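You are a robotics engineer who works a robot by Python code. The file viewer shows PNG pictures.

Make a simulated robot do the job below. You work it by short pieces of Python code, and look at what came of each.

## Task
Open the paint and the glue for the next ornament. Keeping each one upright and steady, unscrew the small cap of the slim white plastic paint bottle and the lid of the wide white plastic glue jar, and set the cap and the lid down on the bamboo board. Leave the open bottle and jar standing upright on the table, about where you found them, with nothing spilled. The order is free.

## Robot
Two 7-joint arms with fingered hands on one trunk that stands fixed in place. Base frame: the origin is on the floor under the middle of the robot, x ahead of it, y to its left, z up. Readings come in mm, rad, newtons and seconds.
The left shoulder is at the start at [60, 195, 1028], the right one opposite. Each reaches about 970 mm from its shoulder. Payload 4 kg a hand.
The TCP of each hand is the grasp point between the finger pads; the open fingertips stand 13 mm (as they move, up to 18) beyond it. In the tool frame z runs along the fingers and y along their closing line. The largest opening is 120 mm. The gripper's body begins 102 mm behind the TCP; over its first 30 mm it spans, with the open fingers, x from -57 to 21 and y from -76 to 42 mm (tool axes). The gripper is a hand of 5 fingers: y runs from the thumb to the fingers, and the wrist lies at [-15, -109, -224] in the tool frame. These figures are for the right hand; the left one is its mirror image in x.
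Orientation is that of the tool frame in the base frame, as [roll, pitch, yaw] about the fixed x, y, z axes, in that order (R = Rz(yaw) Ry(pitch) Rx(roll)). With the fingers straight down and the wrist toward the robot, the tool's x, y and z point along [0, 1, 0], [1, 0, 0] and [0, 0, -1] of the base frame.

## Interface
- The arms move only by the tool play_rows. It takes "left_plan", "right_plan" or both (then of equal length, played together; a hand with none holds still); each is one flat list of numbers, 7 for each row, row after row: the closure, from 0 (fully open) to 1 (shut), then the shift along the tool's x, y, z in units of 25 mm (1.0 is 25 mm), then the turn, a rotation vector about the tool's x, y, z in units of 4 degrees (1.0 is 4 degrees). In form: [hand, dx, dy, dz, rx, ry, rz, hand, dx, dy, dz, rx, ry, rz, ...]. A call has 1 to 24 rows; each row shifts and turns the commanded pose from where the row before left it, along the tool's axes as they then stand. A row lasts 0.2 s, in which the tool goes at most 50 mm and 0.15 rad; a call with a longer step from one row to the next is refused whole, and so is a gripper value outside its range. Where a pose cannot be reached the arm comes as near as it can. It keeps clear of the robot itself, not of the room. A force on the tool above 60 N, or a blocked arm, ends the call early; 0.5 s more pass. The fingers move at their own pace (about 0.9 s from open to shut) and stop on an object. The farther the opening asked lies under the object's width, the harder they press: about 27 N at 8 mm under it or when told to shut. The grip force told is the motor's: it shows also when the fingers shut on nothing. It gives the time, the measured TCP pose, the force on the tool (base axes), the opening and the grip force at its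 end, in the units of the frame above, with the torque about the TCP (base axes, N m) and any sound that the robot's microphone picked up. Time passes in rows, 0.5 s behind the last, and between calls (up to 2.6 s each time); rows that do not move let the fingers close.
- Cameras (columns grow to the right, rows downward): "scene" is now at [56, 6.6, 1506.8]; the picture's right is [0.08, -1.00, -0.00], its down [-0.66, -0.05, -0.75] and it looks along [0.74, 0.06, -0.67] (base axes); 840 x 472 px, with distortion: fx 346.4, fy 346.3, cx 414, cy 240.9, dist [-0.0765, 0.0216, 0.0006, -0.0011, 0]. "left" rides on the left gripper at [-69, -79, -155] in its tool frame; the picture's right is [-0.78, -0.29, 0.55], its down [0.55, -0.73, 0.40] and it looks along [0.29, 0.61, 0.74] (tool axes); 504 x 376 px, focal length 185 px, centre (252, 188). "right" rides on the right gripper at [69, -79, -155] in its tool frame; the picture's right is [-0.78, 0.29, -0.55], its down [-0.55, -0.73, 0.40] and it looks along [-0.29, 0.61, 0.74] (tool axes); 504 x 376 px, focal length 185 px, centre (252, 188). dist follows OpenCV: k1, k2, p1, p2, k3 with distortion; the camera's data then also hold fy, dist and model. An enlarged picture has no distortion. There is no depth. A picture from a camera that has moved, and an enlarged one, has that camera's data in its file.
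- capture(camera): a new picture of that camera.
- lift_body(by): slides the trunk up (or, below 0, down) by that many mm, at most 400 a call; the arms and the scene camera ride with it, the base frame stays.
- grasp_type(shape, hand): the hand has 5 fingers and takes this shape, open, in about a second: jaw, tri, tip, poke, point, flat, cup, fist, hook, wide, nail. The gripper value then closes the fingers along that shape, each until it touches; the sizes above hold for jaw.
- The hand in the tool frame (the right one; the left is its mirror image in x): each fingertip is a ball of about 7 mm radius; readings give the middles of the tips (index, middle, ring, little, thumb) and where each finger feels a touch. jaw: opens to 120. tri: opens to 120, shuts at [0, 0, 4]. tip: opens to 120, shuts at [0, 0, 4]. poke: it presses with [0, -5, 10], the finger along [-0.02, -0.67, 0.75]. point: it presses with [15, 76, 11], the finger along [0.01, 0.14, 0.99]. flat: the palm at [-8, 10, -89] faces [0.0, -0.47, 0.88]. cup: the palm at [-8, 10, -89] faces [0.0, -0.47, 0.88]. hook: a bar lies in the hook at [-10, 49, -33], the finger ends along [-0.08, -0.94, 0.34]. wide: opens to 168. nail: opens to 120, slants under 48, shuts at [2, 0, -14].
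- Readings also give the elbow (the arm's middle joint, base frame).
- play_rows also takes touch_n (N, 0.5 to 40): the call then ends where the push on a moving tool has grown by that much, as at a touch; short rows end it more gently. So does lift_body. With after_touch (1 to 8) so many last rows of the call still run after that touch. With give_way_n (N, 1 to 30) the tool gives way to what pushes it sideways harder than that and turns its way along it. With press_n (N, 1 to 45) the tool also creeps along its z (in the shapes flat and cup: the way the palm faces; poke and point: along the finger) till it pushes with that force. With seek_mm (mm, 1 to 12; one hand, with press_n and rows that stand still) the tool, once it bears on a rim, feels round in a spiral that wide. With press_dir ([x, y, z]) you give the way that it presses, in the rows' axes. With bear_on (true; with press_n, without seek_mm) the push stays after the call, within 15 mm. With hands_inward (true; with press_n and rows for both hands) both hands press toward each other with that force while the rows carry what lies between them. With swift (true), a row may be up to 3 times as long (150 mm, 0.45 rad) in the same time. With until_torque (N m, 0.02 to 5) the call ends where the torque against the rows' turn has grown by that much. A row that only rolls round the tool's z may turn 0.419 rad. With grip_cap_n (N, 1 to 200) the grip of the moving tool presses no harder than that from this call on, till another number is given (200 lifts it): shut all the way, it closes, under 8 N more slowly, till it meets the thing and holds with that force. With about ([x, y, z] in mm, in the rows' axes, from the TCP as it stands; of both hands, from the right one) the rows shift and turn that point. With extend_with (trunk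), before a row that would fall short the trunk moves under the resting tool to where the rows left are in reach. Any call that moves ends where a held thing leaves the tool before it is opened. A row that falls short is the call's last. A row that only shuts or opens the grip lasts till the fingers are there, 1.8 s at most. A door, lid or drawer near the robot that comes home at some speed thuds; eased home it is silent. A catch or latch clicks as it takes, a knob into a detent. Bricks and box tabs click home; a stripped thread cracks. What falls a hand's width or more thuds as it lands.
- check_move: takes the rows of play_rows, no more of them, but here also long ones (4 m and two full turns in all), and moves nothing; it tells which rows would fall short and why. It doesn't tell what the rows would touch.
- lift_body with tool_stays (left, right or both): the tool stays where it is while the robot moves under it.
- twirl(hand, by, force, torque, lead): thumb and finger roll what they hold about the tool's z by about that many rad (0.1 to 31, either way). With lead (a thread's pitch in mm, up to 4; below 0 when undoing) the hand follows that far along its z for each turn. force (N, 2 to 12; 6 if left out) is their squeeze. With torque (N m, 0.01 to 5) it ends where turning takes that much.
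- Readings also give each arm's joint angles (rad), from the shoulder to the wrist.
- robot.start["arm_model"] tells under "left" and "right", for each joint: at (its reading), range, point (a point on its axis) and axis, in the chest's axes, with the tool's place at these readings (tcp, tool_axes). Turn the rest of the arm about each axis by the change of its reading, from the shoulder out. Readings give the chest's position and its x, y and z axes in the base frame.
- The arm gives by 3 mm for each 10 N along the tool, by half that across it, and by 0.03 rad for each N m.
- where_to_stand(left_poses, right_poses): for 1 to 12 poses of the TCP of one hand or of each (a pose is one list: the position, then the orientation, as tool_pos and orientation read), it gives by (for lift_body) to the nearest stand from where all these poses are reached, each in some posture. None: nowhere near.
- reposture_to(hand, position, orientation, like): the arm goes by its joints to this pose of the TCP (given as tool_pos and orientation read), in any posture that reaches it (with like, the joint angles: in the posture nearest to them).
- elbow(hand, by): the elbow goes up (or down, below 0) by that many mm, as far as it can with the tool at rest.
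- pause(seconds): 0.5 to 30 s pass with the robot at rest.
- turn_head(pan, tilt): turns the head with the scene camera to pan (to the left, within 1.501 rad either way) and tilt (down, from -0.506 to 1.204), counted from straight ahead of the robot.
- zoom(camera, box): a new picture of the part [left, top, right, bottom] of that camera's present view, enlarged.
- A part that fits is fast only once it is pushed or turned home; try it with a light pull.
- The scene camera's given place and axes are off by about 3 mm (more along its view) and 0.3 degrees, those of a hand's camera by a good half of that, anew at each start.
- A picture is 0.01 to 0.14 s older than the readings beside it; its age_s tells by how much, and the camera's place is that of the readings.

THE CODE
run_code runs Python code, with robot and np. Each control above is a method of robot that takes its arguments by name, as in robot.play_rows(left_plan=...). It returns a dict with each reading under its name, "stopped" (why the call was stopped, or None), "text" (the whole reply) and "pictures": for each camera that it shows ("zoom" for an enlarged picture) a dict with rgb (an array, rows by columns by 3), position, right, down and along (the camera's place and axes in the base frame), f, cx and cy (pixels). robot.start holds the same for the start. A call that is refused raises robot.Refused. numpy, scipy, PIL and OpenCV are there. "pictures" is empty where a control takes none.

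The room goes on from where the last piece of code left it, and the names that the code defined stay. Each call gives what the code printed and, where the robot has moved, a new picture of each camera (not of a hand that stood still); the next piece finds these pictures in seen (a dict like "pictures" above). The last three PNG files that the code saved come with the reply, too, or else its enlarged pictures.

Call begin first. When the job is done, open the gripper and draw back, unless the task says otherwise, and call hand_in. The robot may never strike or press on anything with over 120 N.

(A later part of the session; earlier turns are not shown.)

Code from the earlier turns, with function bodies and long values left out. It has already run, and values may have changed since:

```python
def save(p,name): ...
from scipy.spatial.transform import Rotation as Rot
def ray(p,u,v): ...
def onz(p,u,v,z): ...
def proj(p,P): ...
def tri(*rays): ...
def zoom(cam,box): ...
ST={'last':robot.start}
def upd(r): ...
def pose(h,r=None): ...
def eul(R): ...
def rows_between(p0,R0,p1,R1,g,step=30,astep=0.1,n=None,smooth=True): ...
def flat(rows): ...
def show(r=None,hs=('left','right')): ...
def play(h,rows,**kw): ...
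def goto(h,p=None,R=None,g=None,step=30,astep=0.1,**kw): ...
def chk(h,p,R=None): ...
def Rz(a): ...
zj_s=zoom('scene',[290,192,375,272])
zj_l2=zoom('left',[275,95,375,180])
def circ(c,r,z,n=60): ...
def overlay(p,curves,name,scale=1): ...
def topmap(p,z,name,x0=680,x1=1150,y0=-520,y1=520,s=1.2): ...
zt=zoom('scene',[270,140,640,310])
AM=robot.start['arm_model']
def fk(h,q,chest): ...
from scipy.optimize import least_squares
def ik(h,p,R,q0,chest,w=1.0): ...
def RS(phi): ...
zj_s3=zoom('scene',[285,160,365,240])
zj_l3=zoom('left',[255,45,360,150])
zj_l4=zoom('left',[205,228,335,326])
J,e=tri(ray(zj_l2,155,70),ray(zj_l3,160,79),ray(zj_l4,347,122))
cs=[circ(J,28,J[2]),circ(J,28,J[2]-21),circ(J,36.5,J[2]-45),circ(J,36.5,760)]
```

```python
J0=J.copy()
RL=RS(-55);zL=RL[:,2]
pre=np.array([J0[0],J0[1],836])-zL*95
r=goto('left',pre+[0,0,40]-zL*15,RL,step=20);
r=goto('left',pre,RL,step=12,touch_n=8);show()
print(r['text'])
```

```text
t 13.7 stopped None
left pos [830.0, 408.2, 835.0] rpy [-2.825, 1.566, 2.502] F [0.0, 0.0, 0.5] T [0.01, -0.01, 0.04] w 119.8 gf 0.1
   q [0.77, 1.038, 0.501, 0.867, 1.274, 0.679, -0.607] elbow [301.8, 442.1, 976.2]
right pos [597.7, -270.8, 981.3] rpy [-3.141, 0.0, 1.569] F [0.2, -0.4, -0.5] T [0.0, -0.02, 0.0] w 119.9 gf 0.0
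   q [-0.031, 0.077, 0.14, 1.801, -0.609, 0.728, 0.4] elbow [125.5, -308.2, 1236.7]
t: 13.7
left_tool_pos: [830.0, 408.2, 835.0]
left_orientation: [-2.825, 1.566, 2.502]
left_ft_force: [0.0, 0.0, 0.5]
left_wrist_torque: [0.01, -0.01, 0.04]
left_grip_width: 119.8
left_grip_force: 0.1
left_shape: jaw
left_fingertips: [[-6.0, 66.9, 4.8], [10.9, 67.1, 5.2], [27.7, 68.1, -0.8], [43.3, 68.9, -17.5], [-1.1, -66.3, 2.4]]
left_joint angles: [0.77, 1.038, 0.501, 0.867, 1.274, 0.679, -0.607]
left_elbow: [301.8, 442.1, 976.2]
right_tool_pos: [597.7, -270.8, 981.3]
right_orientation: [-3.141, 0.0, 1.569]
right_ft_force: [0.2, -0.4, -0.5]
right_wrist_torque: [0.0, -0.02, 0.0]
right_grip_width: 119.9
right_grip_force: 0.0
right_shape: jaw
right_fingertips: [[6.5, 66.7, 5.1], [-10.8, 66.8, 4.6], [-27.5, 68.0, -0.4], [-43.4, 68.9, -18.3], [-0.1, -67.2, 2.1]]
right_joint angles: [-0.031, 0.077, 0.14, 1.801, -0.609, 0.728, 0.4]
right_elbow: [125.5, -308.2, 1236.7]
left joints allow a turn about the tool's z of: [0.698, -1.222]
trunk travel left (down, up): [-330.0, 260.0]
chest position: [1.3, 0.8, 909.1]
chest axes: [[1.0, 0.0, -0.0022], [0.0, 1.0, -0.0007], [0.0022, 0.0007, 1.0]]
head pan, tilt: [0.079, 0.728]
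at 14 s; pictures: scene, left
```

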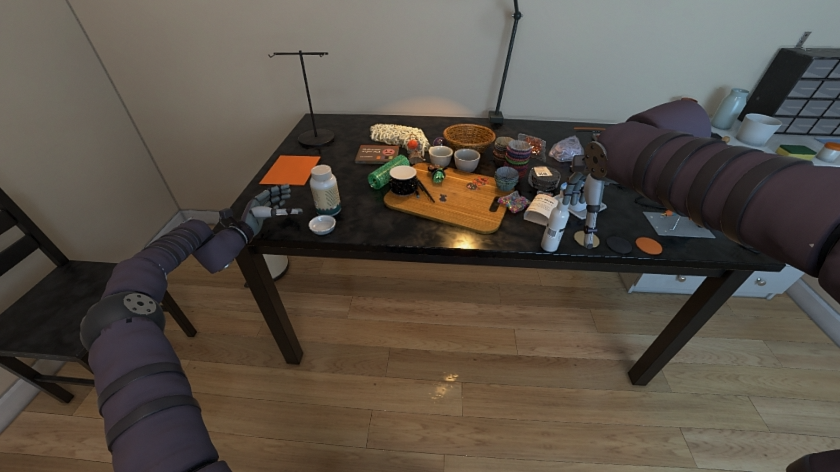

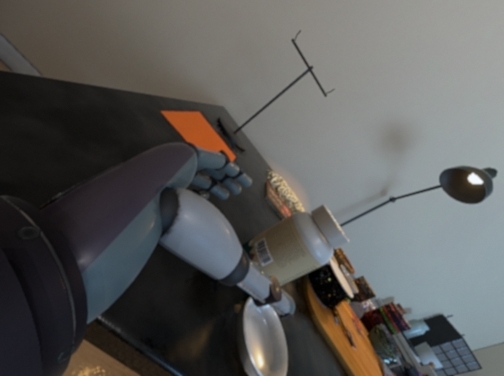

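```python
a=zoom('scene',[170,150,370,290])
zj_l5=zoom('left',[230,190,370,310])
overlay(zj_l5,cs,'a.png',2);save(a,'b.png')
```

```text
at 14 s; pictures: a.png, b.png
```

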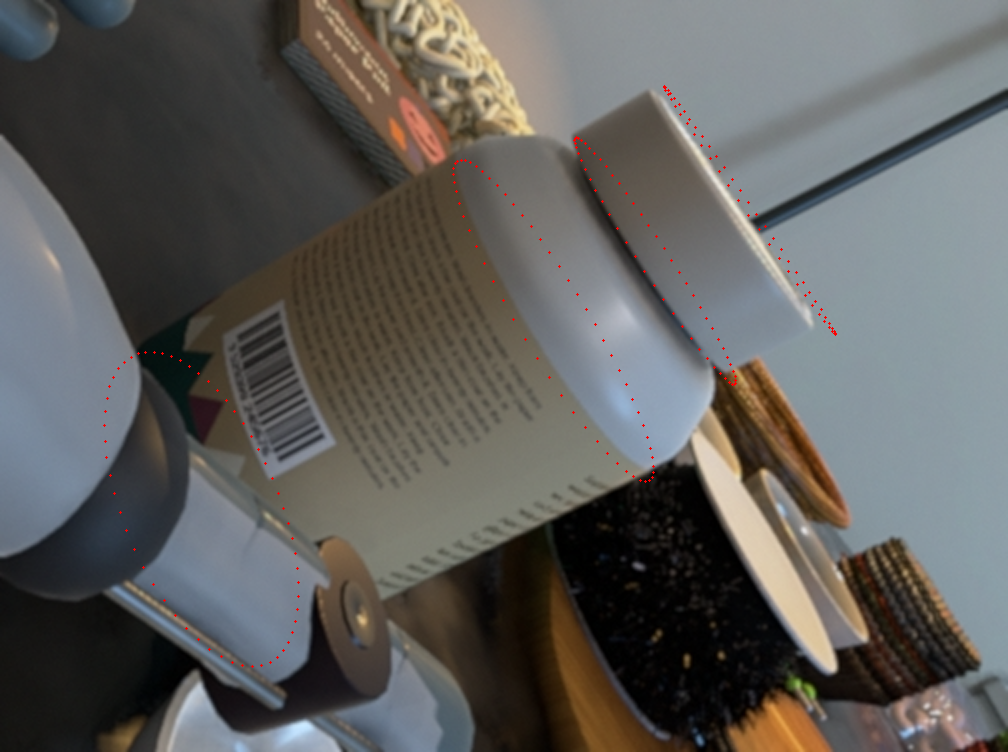

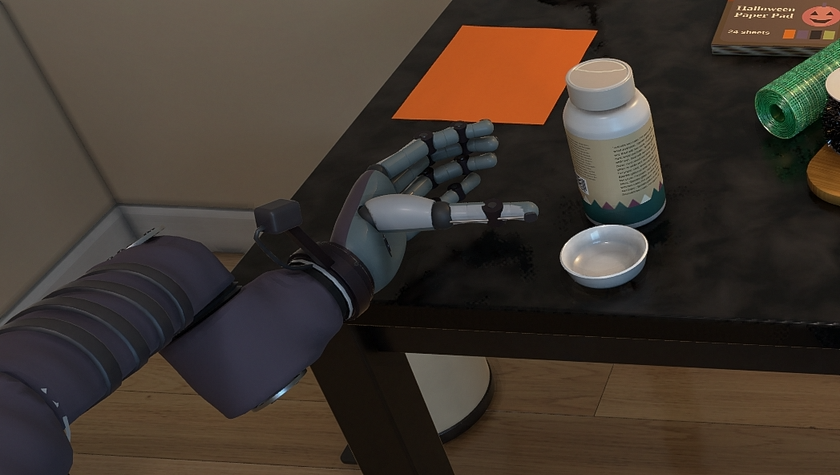

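```python
def fkfull(h,q,chest):
    m=AM[h];R=np.eye(3);t=np.zeros(3);pts=[];axs=[]
    for i in range(7):
        a=np.array(m['axis'][i]);a=a/np.linalg.norm(a);p=np.array(m['point'][i])
        pts.append(R@p+t+chest);axs.append(R@a)
        Ri=Rot.from_rotvec(a*(q[i]-m['at'][i])).as_matrix()
        t=R@(p-Ri@p)+t;R=R@Ri
    return np.array(pts),np.array(axs)
L=ST['last'];pts,axs=fkfull('left',L['left_joint angles'],np.array(L['chest position']))
print(pts,axs)
s=np.arange(-100,101,10)[:,None]
overlay(a,[pts[5]+s*axs[5],pts[6]+s*axs[6],np.stack([np.full(30,742),np.linspace(200,560,30),np.full(30,758)],1)],'a.png',1.5)
```

```text
[[ 60.   138.5  753.4 ]
 [ 59.78 195.38 909.51]
 [125.09 273.36 938.29]
 [302.16 444.2  979.27]
 [405.71 501.34 963.9 ]
 [610.96 527.59 825.02]
 [677.6  506.28 825.17]] [[-0.    0.34  0.94]
 [-0.7   0.67 -0.25]
 [-0.62 -0.74 -0.27]
 [-0.43  0.61 -0.66]
 [-0.9  -0.25  0.35]
 [-0.17 -0.54 -0.82]
 [-0.95  0.31 -0.  ]]
at 14 s; pictures: a.png
```

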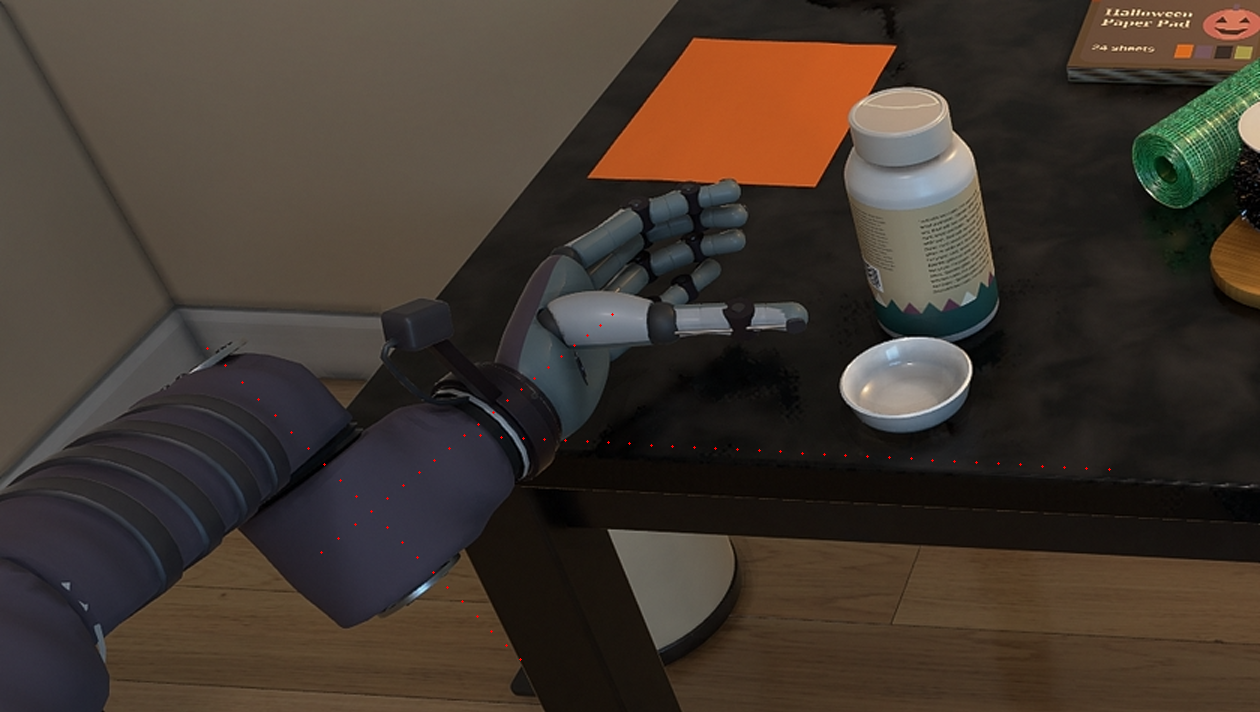

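```python
J0=np.array([886.6,331.0,898])
tgt=np.array([J0[0],J0[1],836])+zL*4
r=goto('left',tgt,RL,step=10,touch_n=4);show(hs=['left'])
a=zoom('scene',[250,150,390,250]);b=zoom('left',[170,110,370,330])
overlay(b,cs,'a.png',2);save(a,'b.png')
```

```text
t 18.2 stopped None
left pos [889.8, 327.8, 837.7] rpy [1.423, 1.564, 0.465] F [0.1, -0.2, -0.5] T [0.01, 0.02, 0.02] w 119.8 gf 0.0
   q [0.604, 1.145, 0.515, 0.733, 1.267, 0.56, -0.609] elbow [347.6, 396.9, 956.8]
at 18 s; pictures: scene, left, a.png, b.png
```

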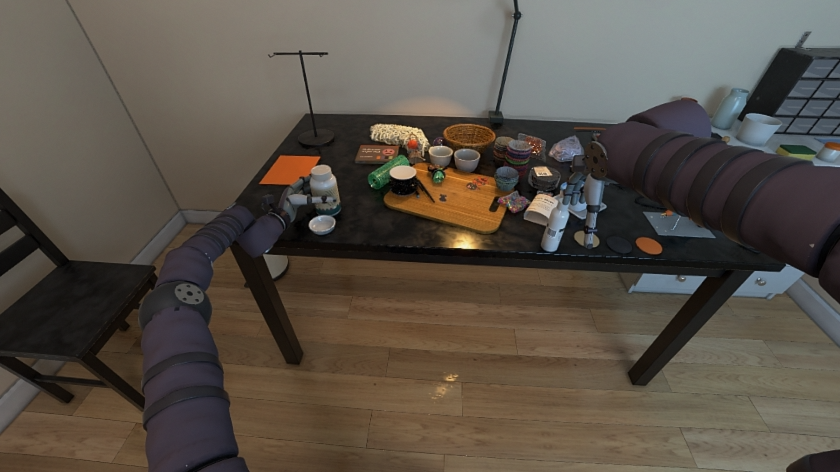

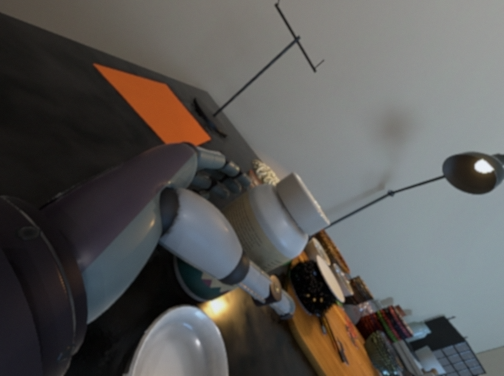

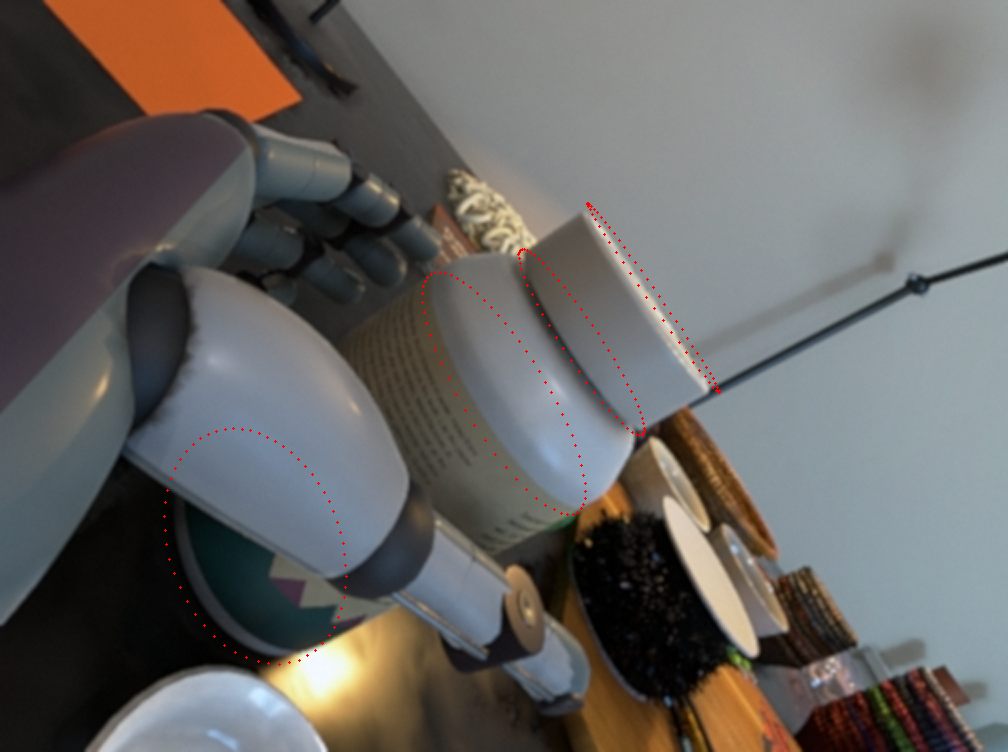

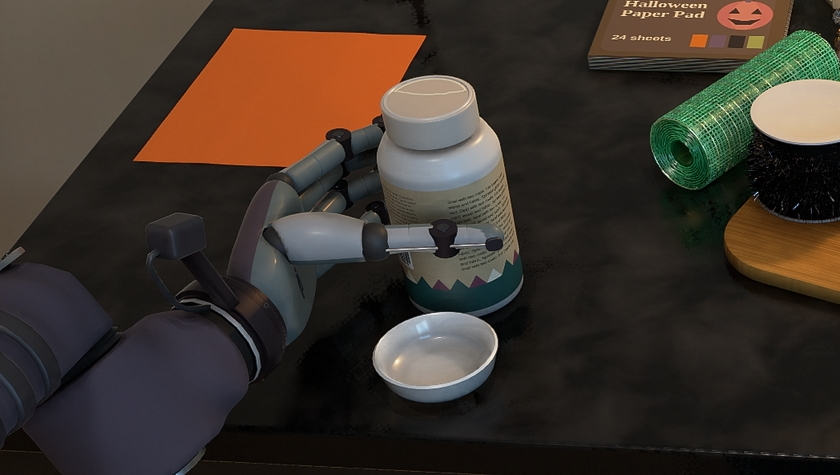

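```python
def hold(g,n): return [[g,0,0,0,0,0,0]]*n
r=play('left',hold(0.28,2))
r=play('left',hold(1.0,5),grip_cap_n=5)
print(r['text'])
b=zoom('left',[170,110,370,330])
overlay(b,cs,'a.png',2)
```

```text
t: 21.8
left_tool_pos: [889.7, 327.8, 837.9]
left_orientation: [0.77, 1.563, -0.188]
left_ft_force: [-0.5, -0.1, 0.0]
left_mean force: [-0.24, -0.2, -0.34]
left_wrist_torque: [0.08, 0.01, -0.01]
left_grip_width: 65.7
left_grip_force: 5.1
left_shape: jaw
left_fingertips: [[-5.7, 39.6, 4.9], [10.9, 39.3, 5.1], [27.0, 39.0, -0.3], [42.3, 38.6, -15.2], [0.3, -44.2, 3.3]]
left_touch: [[-6.4, 34.0, 5.2], [10.8, 34.0, 4.1], [26.6, 34.2, -0.4], [43.1, 32.8, -13.3], [0.0, -38.2, 2.1]]
left_joint angles: [0.604, 1.147, 0.517, 0.733, 1.269, 0.564, -0.606]
left_elbow: [345.3, 396.7, 957.5]
right_tool_pos: [599.7, -270.1, 981.0]
right_orientation: [-3.141, 0.0, 1.569]
right_ft_force: [0.2, 0.6, 1.0]
right_mean force: [-0.06, 0.07, -0.28]
right_wrist_torque: [0.01, -0.02, 0.04]
right_grip_width: 119.9
right_grip_force: 0.0
right_shape: jaw
right_fingertips: [[6.5, 66.7, 5.1], [-10.8, 66.8, 4.6], [-27.5, 68.0, -0.4], [-43.4, 68.9, -18.3], [-0.1, -67.2, 2.1]]
right_joint angles: [-0.033, 0.077, 0.14, 1.801, -0.609, 0.728, 0.4]
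right_elbow: [125.5, -308.2, 1236.7]
left joints allow a turn about the tool's z of: [0.524, -1.047]
trunk travel left (down, up): [-330.0, 260.0]
chest position: [2.4, 0.5, 908.1]
chest axes: [[1.0, 0.0, -0.0024], [0.0, 1.0, -0.0005], [0.0024, 0.0005, 1.0]]
head pan, tilt: [0.079, 0.728]
at 22 s; pictures: scene, left, a.png
```

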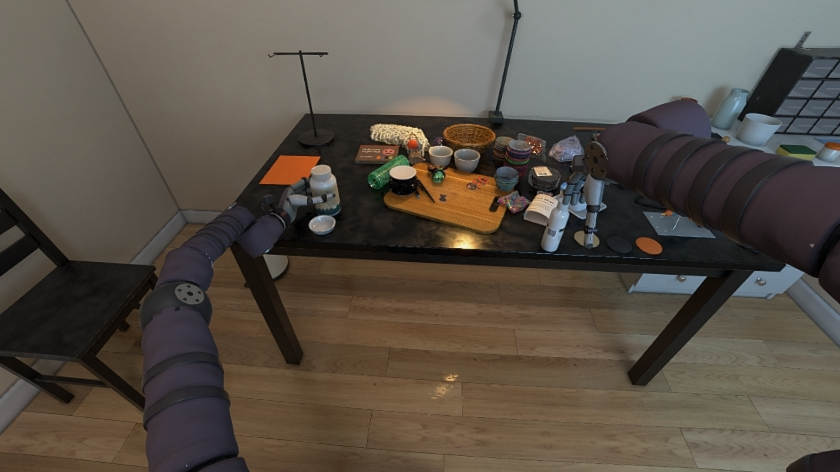

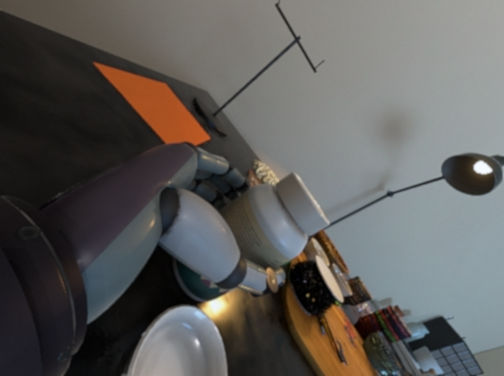

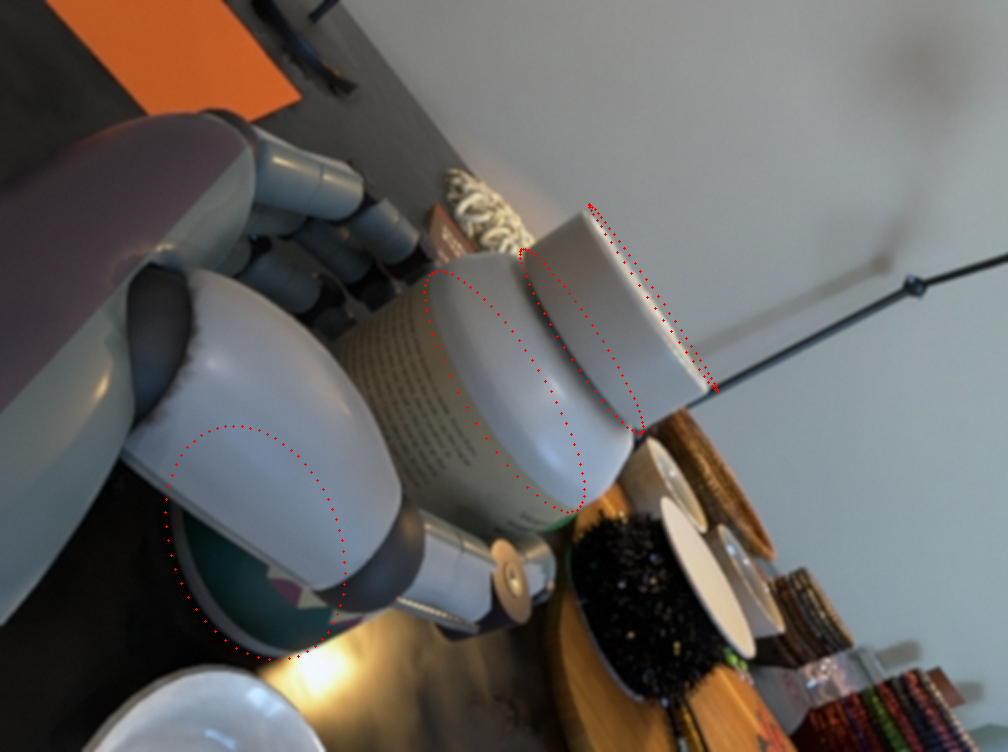

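```python
r=play('left',hold(1.0,2),grip_cap_n=12)
r=play('left',hold(1.0,3),grip_cap_n=25)
def fing(h,r=None):
    r=r or ST['last'];print(h,'tips',r[h+'_fingertips'],'touch',r.get(h+'_touch'),'meanF',r.get(h+'_mean force'))
show(hs=['left']);fing('left')
b1=zoom('left',[170,110,370,330])
pJ_home,RJ_home=pose('left')
r=goto('left',pJ_home+[0,0,12],None,step=4)
r=play('left',hold(1.0,3));show(hs=['left']);fing('left')
b2=zoom('left',[170,110,370,330])
save(b1,'a.png');save(b2,'b.png')
```

```text
t 23.3 stopped None
left pos [889.9, 327.4, 837.8] rpy [0.929, 1.561, -0.028] F [-0.4, 0.5, 0.8] T [0.06, -0.11, 0.0] w 62.4 gf 24.9
   q [0.606, 1.148, 0.52, 0.731, 1.271, 0.564, -0.613] elbow [345.3, 396.7, 957.5]
left tips [[-6.4, 37.6, 5.2], [10.5, 38.2, 5.0], [28.4, 39.5, 0.1], [41.9, 38.2, -14.8], [0.3, -41.5, 3.9]] touch [[-6.2, 34.4, 4.7], [11.0, 33.8, 5.3], [28.1, 33.9, 0.1], [42.0, 33.4, -13.5], [-0.1, -38.3, 0.9]] meanF [-0.34, 0.2, 0.06]
t 25.3 stopped None
left pos [890.9, 326.1, 848.5] rpy [0.458, 1.561, -0.499] F [0.6, 0.6, -4.2] T [-0.01, -0.05, 0.01] w 60.7 gf 25.1
   q [0.604, 1.124, 0.518, 0.75, 1.271, 0.555, -0.597] elbow [345.8, 396.7, 963.9]
left tips [[-4.5, 36.7, 5.3], [11.3, 37.4, 4.5], [27.7, 37.6, 0.3], [41.6, 37.6, -14.8], [0.0, -39.7, 4.1]] touch [[-4.6, 32.6, 4.4], [11.0, 33.2, 4.0], [27.0, 33.2, -1.0], [42.4, 32.6, -13.8], [0.0, -36.2, -3.2]] meanF [-0.01, -0.06, -4.67]
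at 25 s; pictures: scene, left, a.png, b.png
```

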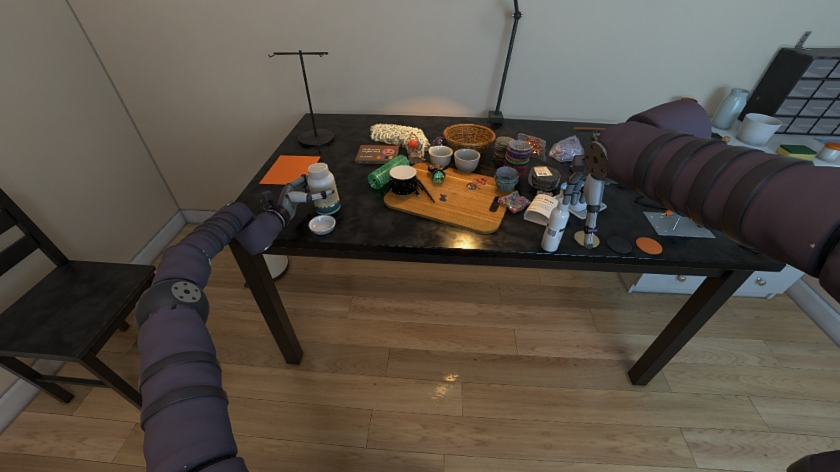

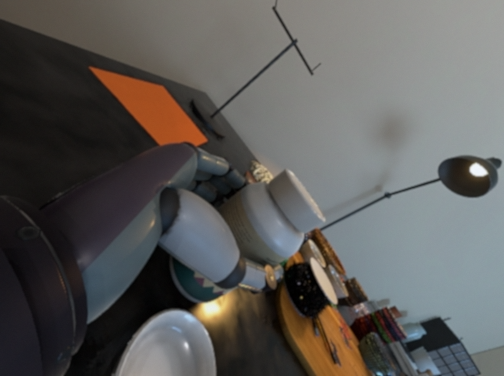

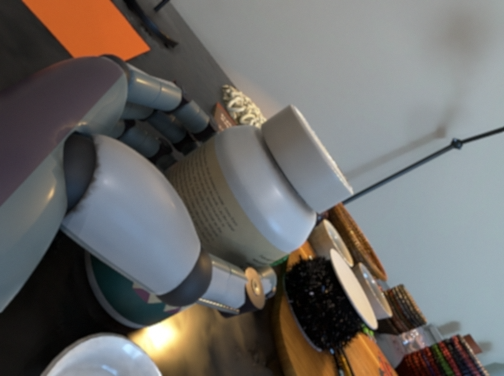

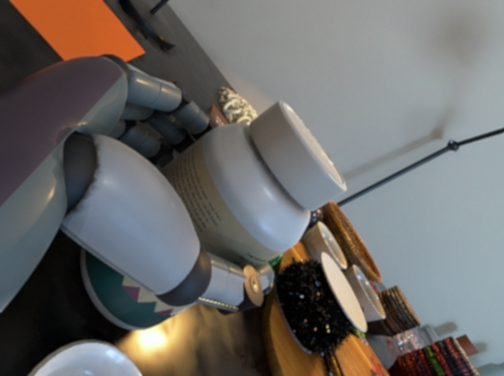

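```python
r=upd(robot.pause(seconds=1.5));show(hs=['left']);fing('left')
b3=zoom('left',[170,110,370,330]);a3=zoom('scene',[285,150,365,230])
def cyl(c,ax,r,h,n=60):
    ax=np.array(ax,float);ax/=np.linalg.norm(ax);e1=np.cross(ax,[0,1,0]);e1/=np.linalg.norm(e1);e2=np.cross(ax,e1)
    t=np.linspace(0,2*np.pi,n)[:,None]
    return np.array(c)+h*ax+r*(np.cos(t)*e1+np.sin(t)*e2)
def jarm(top,ax=(0,0,1)): return [cyl(top,ax,27,0),cyl(top,ax,27,-20),cyl(top,ax,36,-42),cyl(top,ax,36,-135)]
overlay(b3,jarm(J0+[1,-1.3,10.5]-zL*8),'a.png',2);overlay(a3,jarm(J0+[1,-1.3,10.5]-zL*8+[-4,4,-5]),'b.png')
```

```text
t 26.8 stopped None
left pos [890.9, 326.1, 848.6] rpy [0.458, 1.561, -0.499] F [0.8, -0.1, -4.5] T [-0.04, -0.01, -0.01] w 60.7 gf 25.0
   q [0.604, 1.124, 0.518, 0.75, 1.271, 0.555, -0.597] elbow [345.8, 396.7, 963.9]
left tips [[-4.5, 36.7, 5.3], [11.3, 37.4, 4.5], [27.7, 37.6, 0.3], [42.7, 37.0, -14.8], [0.0, -39.7, 4.1]] touch [[-4.8, 33.1, 4.7], [11.3, 32.8, 3.2], [28.1, 33.2, -1.2], [41.7, 32.8, -13.7], [0.3, -36.3, -2.2]] meanF [0.05, 0.13, -4.51]
at 27 s; pictures: scene, a.png, b.png
```

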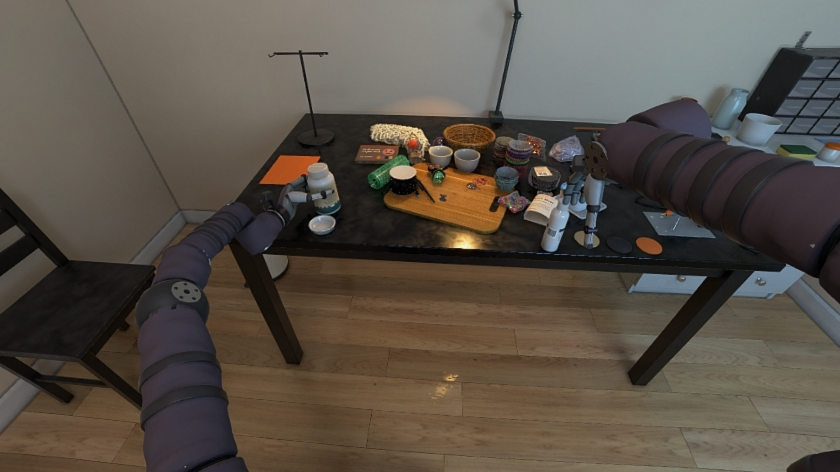

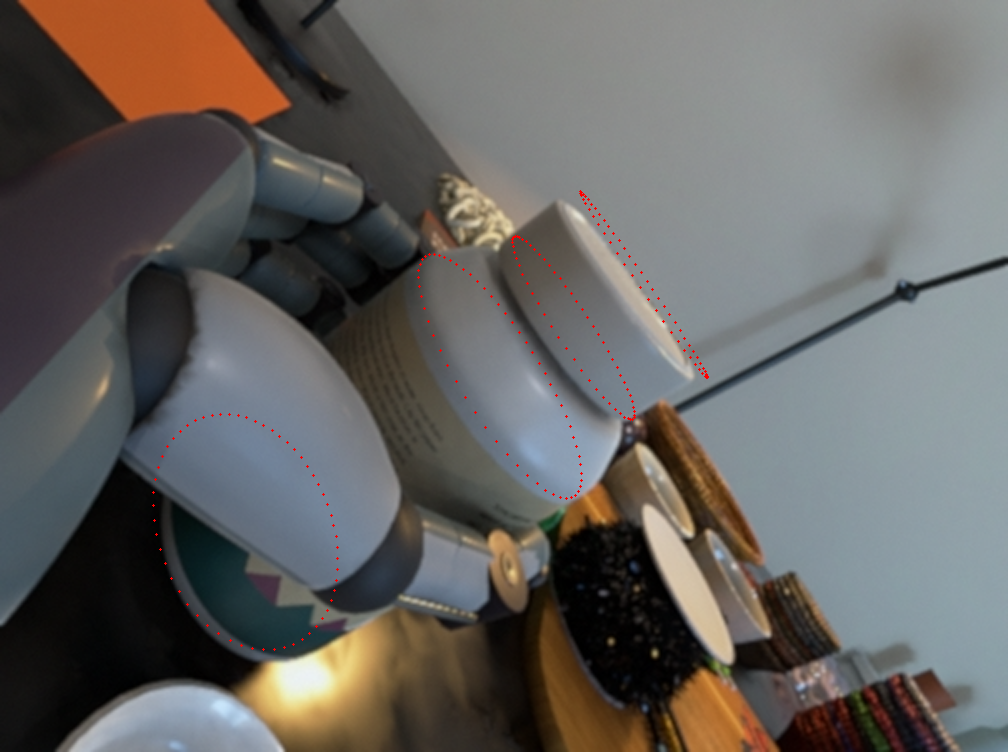

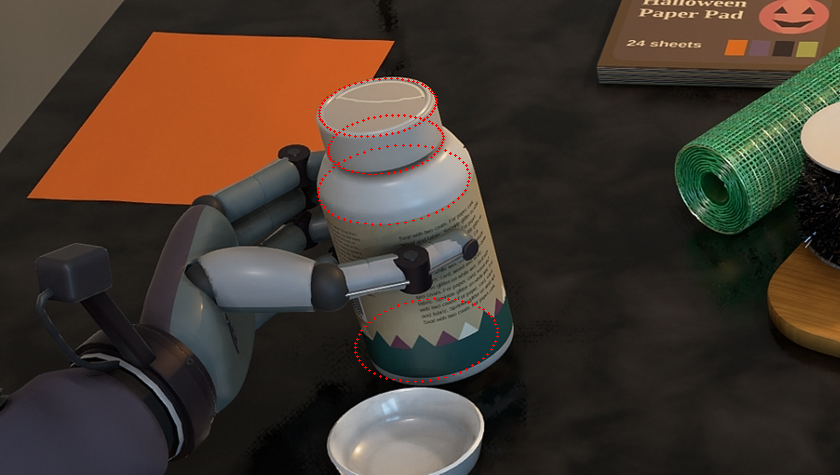

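```python
from scipy.spatial import ConvexHull
def sd_hull(uv,pts):
    H=ConvexHull(uv);E=H.equations
    return (pts@E[:,:2].T+E[:,2]).max(1)
def sil_res(p,top,ax,rings,pts):
    uv=proj(p,np.concatenate([cyl(top,ax,r,h,90) for r,h in rings]))
    d=np.linalg.norm(np.array(top)-p['position'])
    return sd_hull(uv,np.array(pts,float))*d/p['f']
def corr(p,rv):
    q=dict(p);Rc=Rot.from_rotvec(rv).as_matrix()
    for k in ['right','down','along']: q[k]=Rc@np.array(p[k])
    return q
def rv_from(p,u,v,P):
    o,d=ray(p,u,v);t=(P-o)/np.linalg.norm(P-o);return np.cross(d,t)
rvS=rv_from(zj_s3,396,61,np.array([886.6,330.8,897.5]));print('scene corr deg',np.degrees(rvS))
JL=[(27,-1),(27,-19.5)];JB=[(36,-38),(36,-134),(33,-138)]
h2=lambda P:(np.array(P,float)+0.5)/2-0.5
obs=[(b3,JL,h2([(562,201),(692,378),(530,228),(505,250),(660,397),(630,415),(630,275)])),
     (b3,JB,h2([(380,295),(340,332),(575,507),(545,524),(350,630),(163,520),(185,600),(230,648),(280,660)])),
     (corr(a3,rvS),JL,[(390,77),(319,115),(323,145),(437,100),(441,125),(345,87),(385,171)]),
     (corr(a3,rvS),JB,[(480,180),(495,255),(510,315),(325,215),(370,360),(440,381),(490,364)])]
def fitrev(obs,x0,prior=None):
    def f(x):
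        return np.concatenate([sil_res(p,x[:3],[x[3],x[4],1],rg,pts) for p,rg,pts in obs]+([prior(x)] if prior else []))
    s=least_squares(f,x0,x_scale=[1,1,1,.01,.01],diff_step=None,loss='soft_l1');return s.x,s.fun
x,res=fitrev(obs,np.r_[J0+[-4,5,10],0,0]);print(x[:3],np.degrees(x[3:]),res)
axJ=np.array([x[3],x[4],1]);axJ/=np.linalg.norm(axJ)
p,R=pose('left');print('axis in tool',R.T@axJ,'top in tool',R.T@(x[:3]-p))
overlay(b3,jarm(x[:3],axJ),'a.png',2);overlay(corr(a3,rvS),jarm(x[:3],axJ),'b.png')
```

```text
scene corr deg [-0.04 -0.24 -0.22]
[883.11 337.39 906.95] [0.22 3.37] [-0.51 -0.72 -0.97 -0.36 -0.94 -0.88 -0.79  0.58 -0.42  1.5   1.28 -1.12
  0.66  0.31  0.39 -1.13  1.18  0.23  1.99  0.77 -0.31  1.4   0.5   2.68
  1.17  1.43  1.31  0.86  0.14  1.47]
axis in tool [-1.    0.04 -0.04] top in tool [-58.47   0.39 -13.2 ]
at 27 s; pictures: a.png, b.png
```

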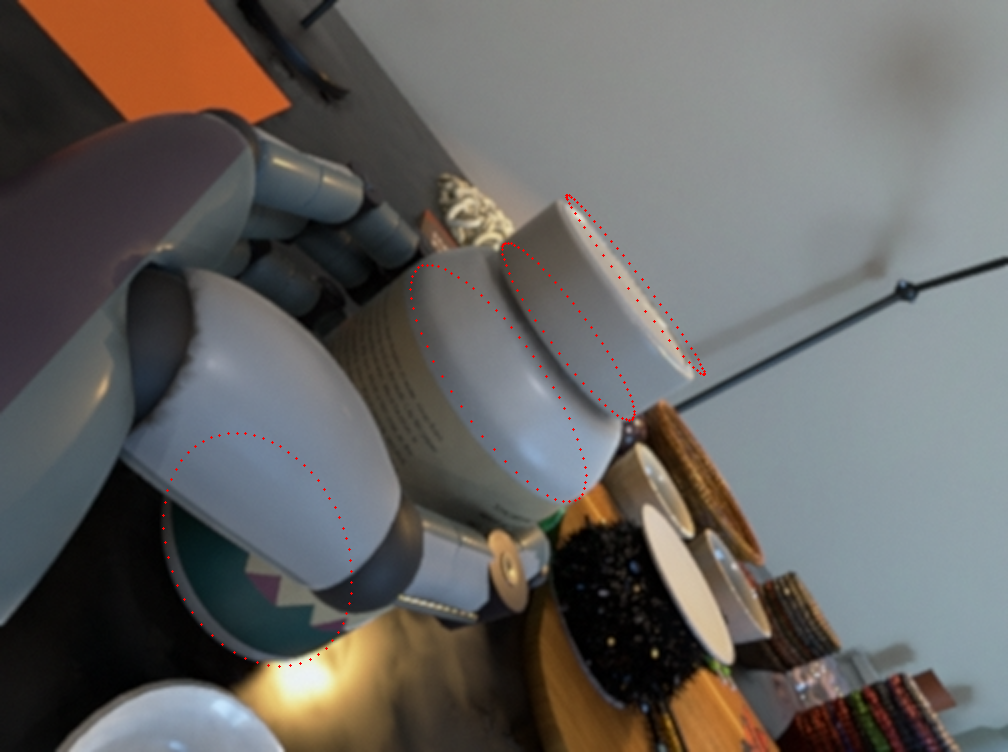

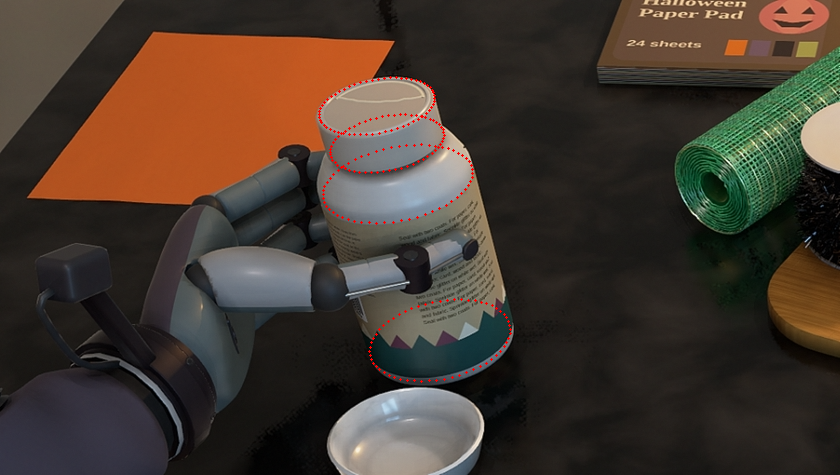

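```python
topmap(corr(zt,rvS),758,'map.png')
p,R=pose('left')
Rc=Rot.from_rotvec(np.cross(axJ,[0,0,1])).as_matrix()
RLc=Rc@R
jtop_t=R.T@(x[:3]-p)
r=goto('left',p+[0,0,35],RLc,step=8,astep=0.02);show(hs=['left'])
def tcp_for(top,R): return np.array(top,float)-R@jtop_t
r=goto('left',tcp_for([865,230,942],RLc),RLc,step=14)
r=goto('left',tcp_for([799,10,935],RLc),RLc,step=16);show(hs=['left']);fing('left')
```

```text
t 28.3 stopped None
left pos [890.9, 325.9, 881.8] rpy [2.411, 1.515, 1.451] F [0.0, 0.2, -4.8] T [-0.04, -0.01, -0.01] w 59.7 gf 25.0
   q [0.574, 1.044, 0.489, 0.778, 1.23, 0.522, -0.553] elbow [336.4, 394.3, 994.1]
t 34.7 stopped None
left pos [807.0, 2.8, 873.9] rpy [2.274, 1.517, 1.319] F [0.0, -0.7, -4.8] T [0.0, 0.01, -0.01] w 59.7 gf 24.6
   q [0.414, 1.014, 0.569, 1.583, 2.704, 0.717, -2.159] elbow [358.4, 352.3, 1019.9]
left tips [[-5.6, 36.9, 5.1], [10.4, 37.6, 5.5], [27.7, 37.6, 0.3], [42.7, 37.0, -14.8], [0.1, -39.5, 3.4]] touch [[-5.7, 33.7, 4.4], [10.7, 33.4, 4.2], [27.6, 34.1, -0.6], [41.9, 32.4, -13.7], [0.5, -36.5, -2.9]] meanF None
at 35 s; pictures: scene, left, map.png
```

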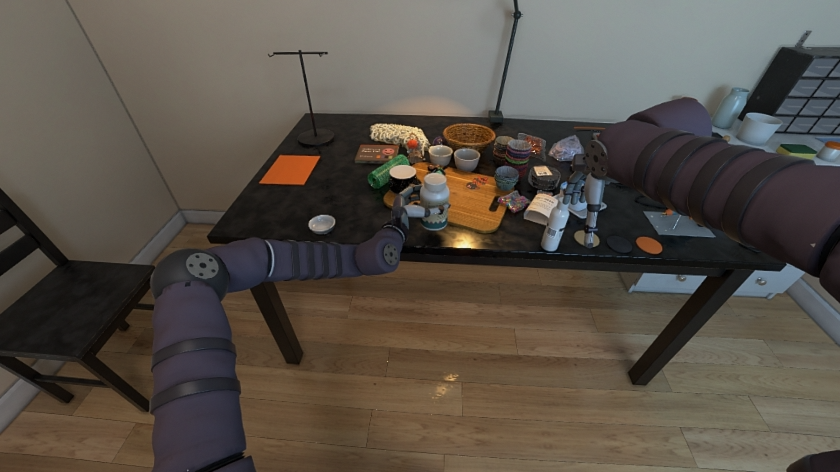

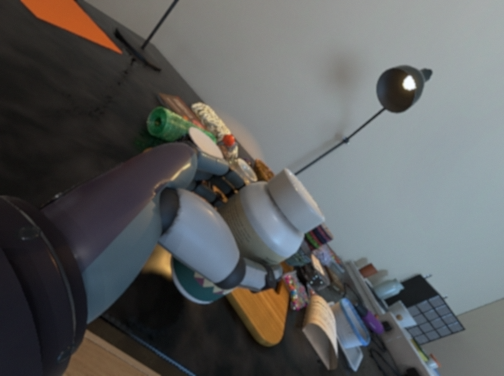

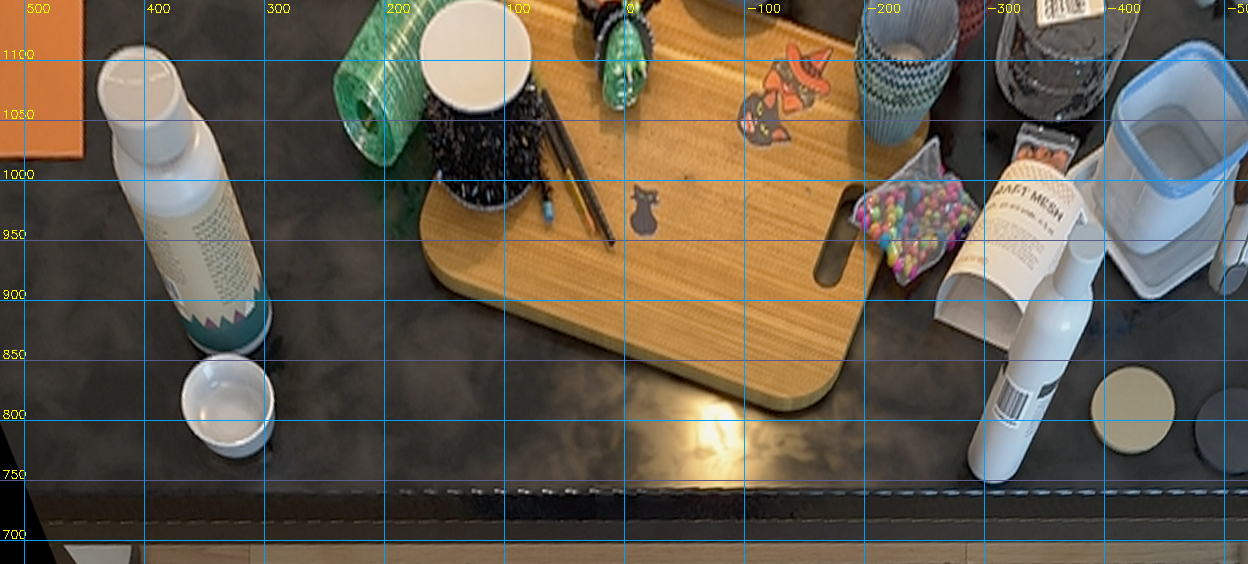

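```python
p,R=pose('left')
print(chk('left',p-[0,0,42],RLc))
r=goto('left',p-[0,0,27],RLc,step=7);show(hs=['left'])
p,R=pose('left')
r=goto('left',p-[0,0,20],None,step=1.2,touch_n=4.0);
r=upd(robot.pause(seconds=0.8));show(hs=['left']);fing('left')
```

```text
every row is in reach
left fingertips at the last pose, as now bent (base frame): [[841.0, 20.0, 840.0], [842.0, 21.0, 823.0], [839.0, 26.0, 807.0], [830.0, 39.0, 792.0], [779.0, -23.0, 831.0]]
t 35.8 stopped None
left pos [807.0, 2.3, 848.8] rpy [2.274, 1.517, 1.319] F [-0.2, 0.4, -4.2] T [-0.02, -0.02, -0.02] w 59.7 gf 25.3
   q [0.415, 1.058, 0.548, 1.566, 2.665, 0.745, -2.14] elbow [362.4, 348.3, 1003.4]
STOPPED stopped in row 11 (left hand): the force on the tool changed by as much as was asked; the commanded pose now lies on the row's line, as far along as the tool got
t 39.4 stopped None
left pos [807.2, 1.7, 838.5] rpy [2.333, 1.513, 1.376] F [-0.1, -0.2, -2.1] T [0.03, 0.04, -0.03] w 59.7 gf 24.5
   q [0.424, 1.087, 0.552, 1.555, 2.649, 0.752, -2.149] elbow [363.8, 353.3, 995.1]
left tips [[-5.7, 38.6, 5.1], [10.4, 37.6, 5.5], [26.7, 37.8, 0.7], [41.1, 36.9, -15.2], [-1.8, -39.1, 3.6]] touch [[-6.1, 34.1, 4.6], [11.0, 32.6, 4.3], [26.7, 33.8, 0.4], [41.8, 32.4, -13.2], [-0.5, -37.0, -2.5]] meanF [0.13, 0.6, -2.33]
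at 39 s; pictures: scene, left
```

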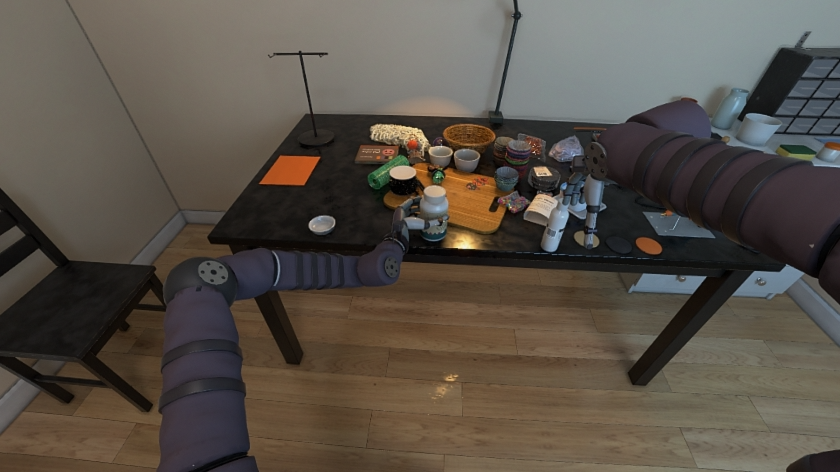

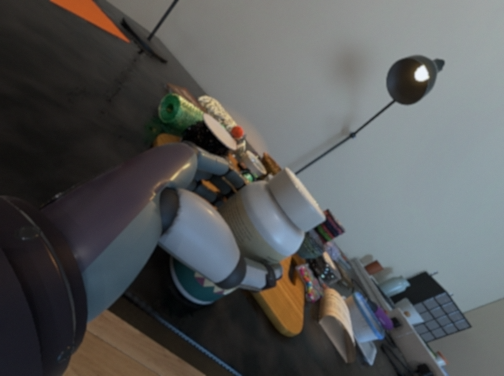

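```python
p,R=pose('left')
r=goto('left',p-[0,0,1.2],None,step=1.2);r=upd(robot.pause(seconds=0.6));show(hs=['left']);fing('left')
r=play('left',hold(1.0,3),grip_cap_n=6)
r=play('left',hold(0.36,2)+hold(0.2,2));show(hs=['left']);fing('left')
r=upd(robot.lift_body(by=110,tool_stays='left'));show()
```

```text
t 40.6 stopped None
left pos [807.2, 2.0, 838.5] rpy [2.328, 1.516, 1.372] F [0.9, -1.3, -0.8] T [0.02, 0.07, -0.01] w 59.7 gf 25.0
   q [0.426, 1.087, 0.552, 1.555, 2.649, 0.752, -2.147] elbow [363.8, 353.3, 995.1]
left tips [[-5.7, 38.6, 5.1], [10.4, 37.6, 5.5], [26.7, 37.8, 0.7], [41.1, 36.9, -15.2], [-1.8, -39.1, 3.6]] touch [[-6.4, 33.4, 4.0], [11.6, 32.7, 3.6], [27.8, 33.2, 0.1], [41.7, 32.1, -13.6], [0.4, -36.6, -1.6]] meanF [0.15, -0.98, -0.94]
t 44.1 stopped None
left pos [808.2, 3.2, 839.0] rpy [2.297, 1.514, 1.343] F [0.0, -0.3, -0.2] T [-0.01, -0.01, -0.03] w 95.8 gf 0.1
   q [0.424, 1.087, 0.552, 1.553, 2.648, 0.752, -2.147] elbow [363.8, 353.3, 995.1]
left tips [[-6.0, 55.5, 4.3], [11.9, 54.7, 5.4], [28.1, 55.9, 0.5], [42.2, 57.6, -15.0], [0.5, -56.0, 3.9]] touch None meanF [0.07, 0.13, -0.19]
t 46.3 stopped None
left pos [806.6, 3.1, 837.4] rpy [2.303, 1.514, 1.347] F [0.7, -0.2, -0.4] T [-0.02, -0.03, -0.01] w 95.7 gf 0.0
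   q [0.438, 1.306, 0.483, 1.408, 2.489, 0.831, -2.08] elbow [385.9, 340.6, 1026.7]
right pos [598.1, -272.0, 1091.0] rpy [-3.141, 0.0, 1.569] F [0.2, 0.2, -0.3] T [0.0, -0.02, 0.02] w 119.9 gf 0.1
   q [-0.038, 0.079, 0.133, 1.798, -0.606, 0.73, 0.398] elbow [124.2, -307.7, 1344.3]
at 46 s; pictures: scene, right, left
```

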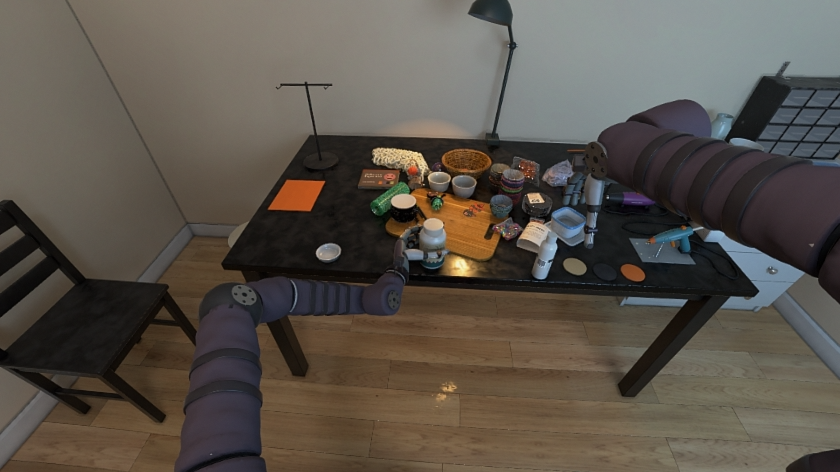

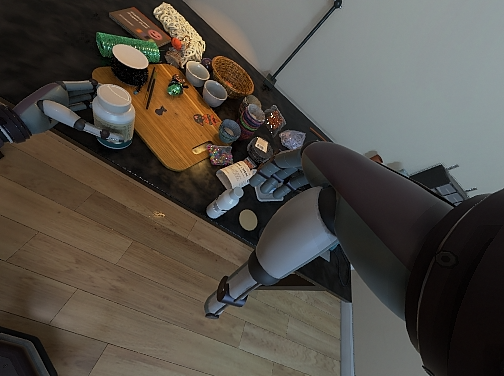

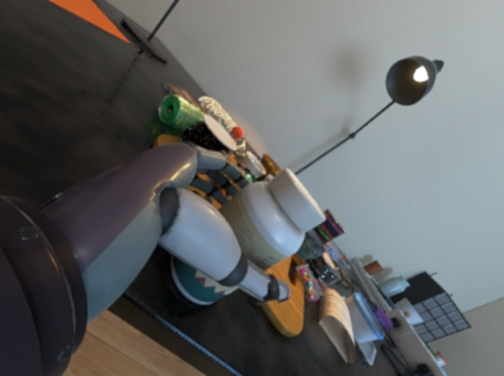

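```python
r=play('left',hold(0.33,1))
r=play('left',hold(1.0,4),grip_cap_n=5)
r=play('left',hold(1.0,2),grip_cap_n=12)
r=play('left',hold(1.0,4),grip_cap_n=27);show(hs=['left']);fing('left')
zr1=zoom('right',[70,70,154,160])
for sh in ['tip','tri']:
    r=upd(robot.grasp_type(shape=sh,hand='right'));print(sh);fing('right')
    r=play('right',hold(0.55,2));print(r['right_grip_width']);fing('right')
    r=play('right',hold(0.78,2));print(r['right_grip_width']);fing('right')
    r=play('right',hold(0.0,1))
```

```text
t 50.3 stopped None
left pos [807.0, 3.2, 839.6] rpy [2.274, 1.508, 1.319] F [0.4, -1.2, 0.5] T [0.08, -0.13, -0.06] w 60.2 gf 27.4
   q [0.438, 1.304, 0.485, 1.41, 2.487, 0.831, -2.082] elbow [381.8, 337.2, 1028.7]
left tips [[-5.9, 38.4, 4.6], [10.5, 37.6, 5.0], [28.0, 39.3, -0.5], [41.2, 36.7, -14.6], [-1.2, -39.9, 4.5]] touch [[-5.8, 34.9, 3.9], [11.4, 34.3, 3.4], [28.6, 34.2, -1.2], [42.0, 32.6, -13.8], [-1.7, -35.4, 0.9]] meanF [-0.24, -0.22, 0.39]
tip
right tips [[0.0, 67.6, 5.5], [-8.7, -6.7, -49.9], [-23.8, -10.3, -61.1], [-37.2, -11.9, -68.1], [-0.1, -67.4, 0.9]] touch None meanF None
54.9
right tips [[-0.2, 34.0, 5.1], [-8.7, -7.7, -56.2], [-24.0, -9.2, -66.2], [-37.1, -11.6, -73.3], [0.1, -34.4, 3.9]] touch None meanF [0.05, 0.1, -0.03]
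26.6
right tips [[0.8, 21.2, 5.0], [-8.7, -7.7, -56.2], [-24.0, -9.2, -66.2], [-37.0, -11.2, -74.2], [-0.1, -21.1, 3.4]] touch None meanF [-0.04, -0.33, -0.16]
tri
right tips [[7.8, 66.8, 4.4], [-8.4, 61.4, 4.4], [-24.0, -9.2, -66.2], [-37.0, -11.2, -74.2], [-0.5, -66.0, 2.3]] touch None meanF None
54.2
right tips [[8.6, 33.9, 3.5], [-8.9, 33.9, 4.3], [-24.0, -9.2, -66.2], [-37.2, -11.1, -73.4], [0.4, -34.4, 4.5]] touch None meanF [0.14, -0.12, 0.06]
25.9
right tips [[8.4, 19.8, 4.9], [-8.6, 20.3, 5.1], [-24.1, -10.8, -66.1], [-37.2, -11.1, -73.4], [0.6, -21.2, 4.0]] touch None meanF [-0.02, 0.19, 0.09]
at 66 s; pictures: scene, left, 066_zoom.png
```

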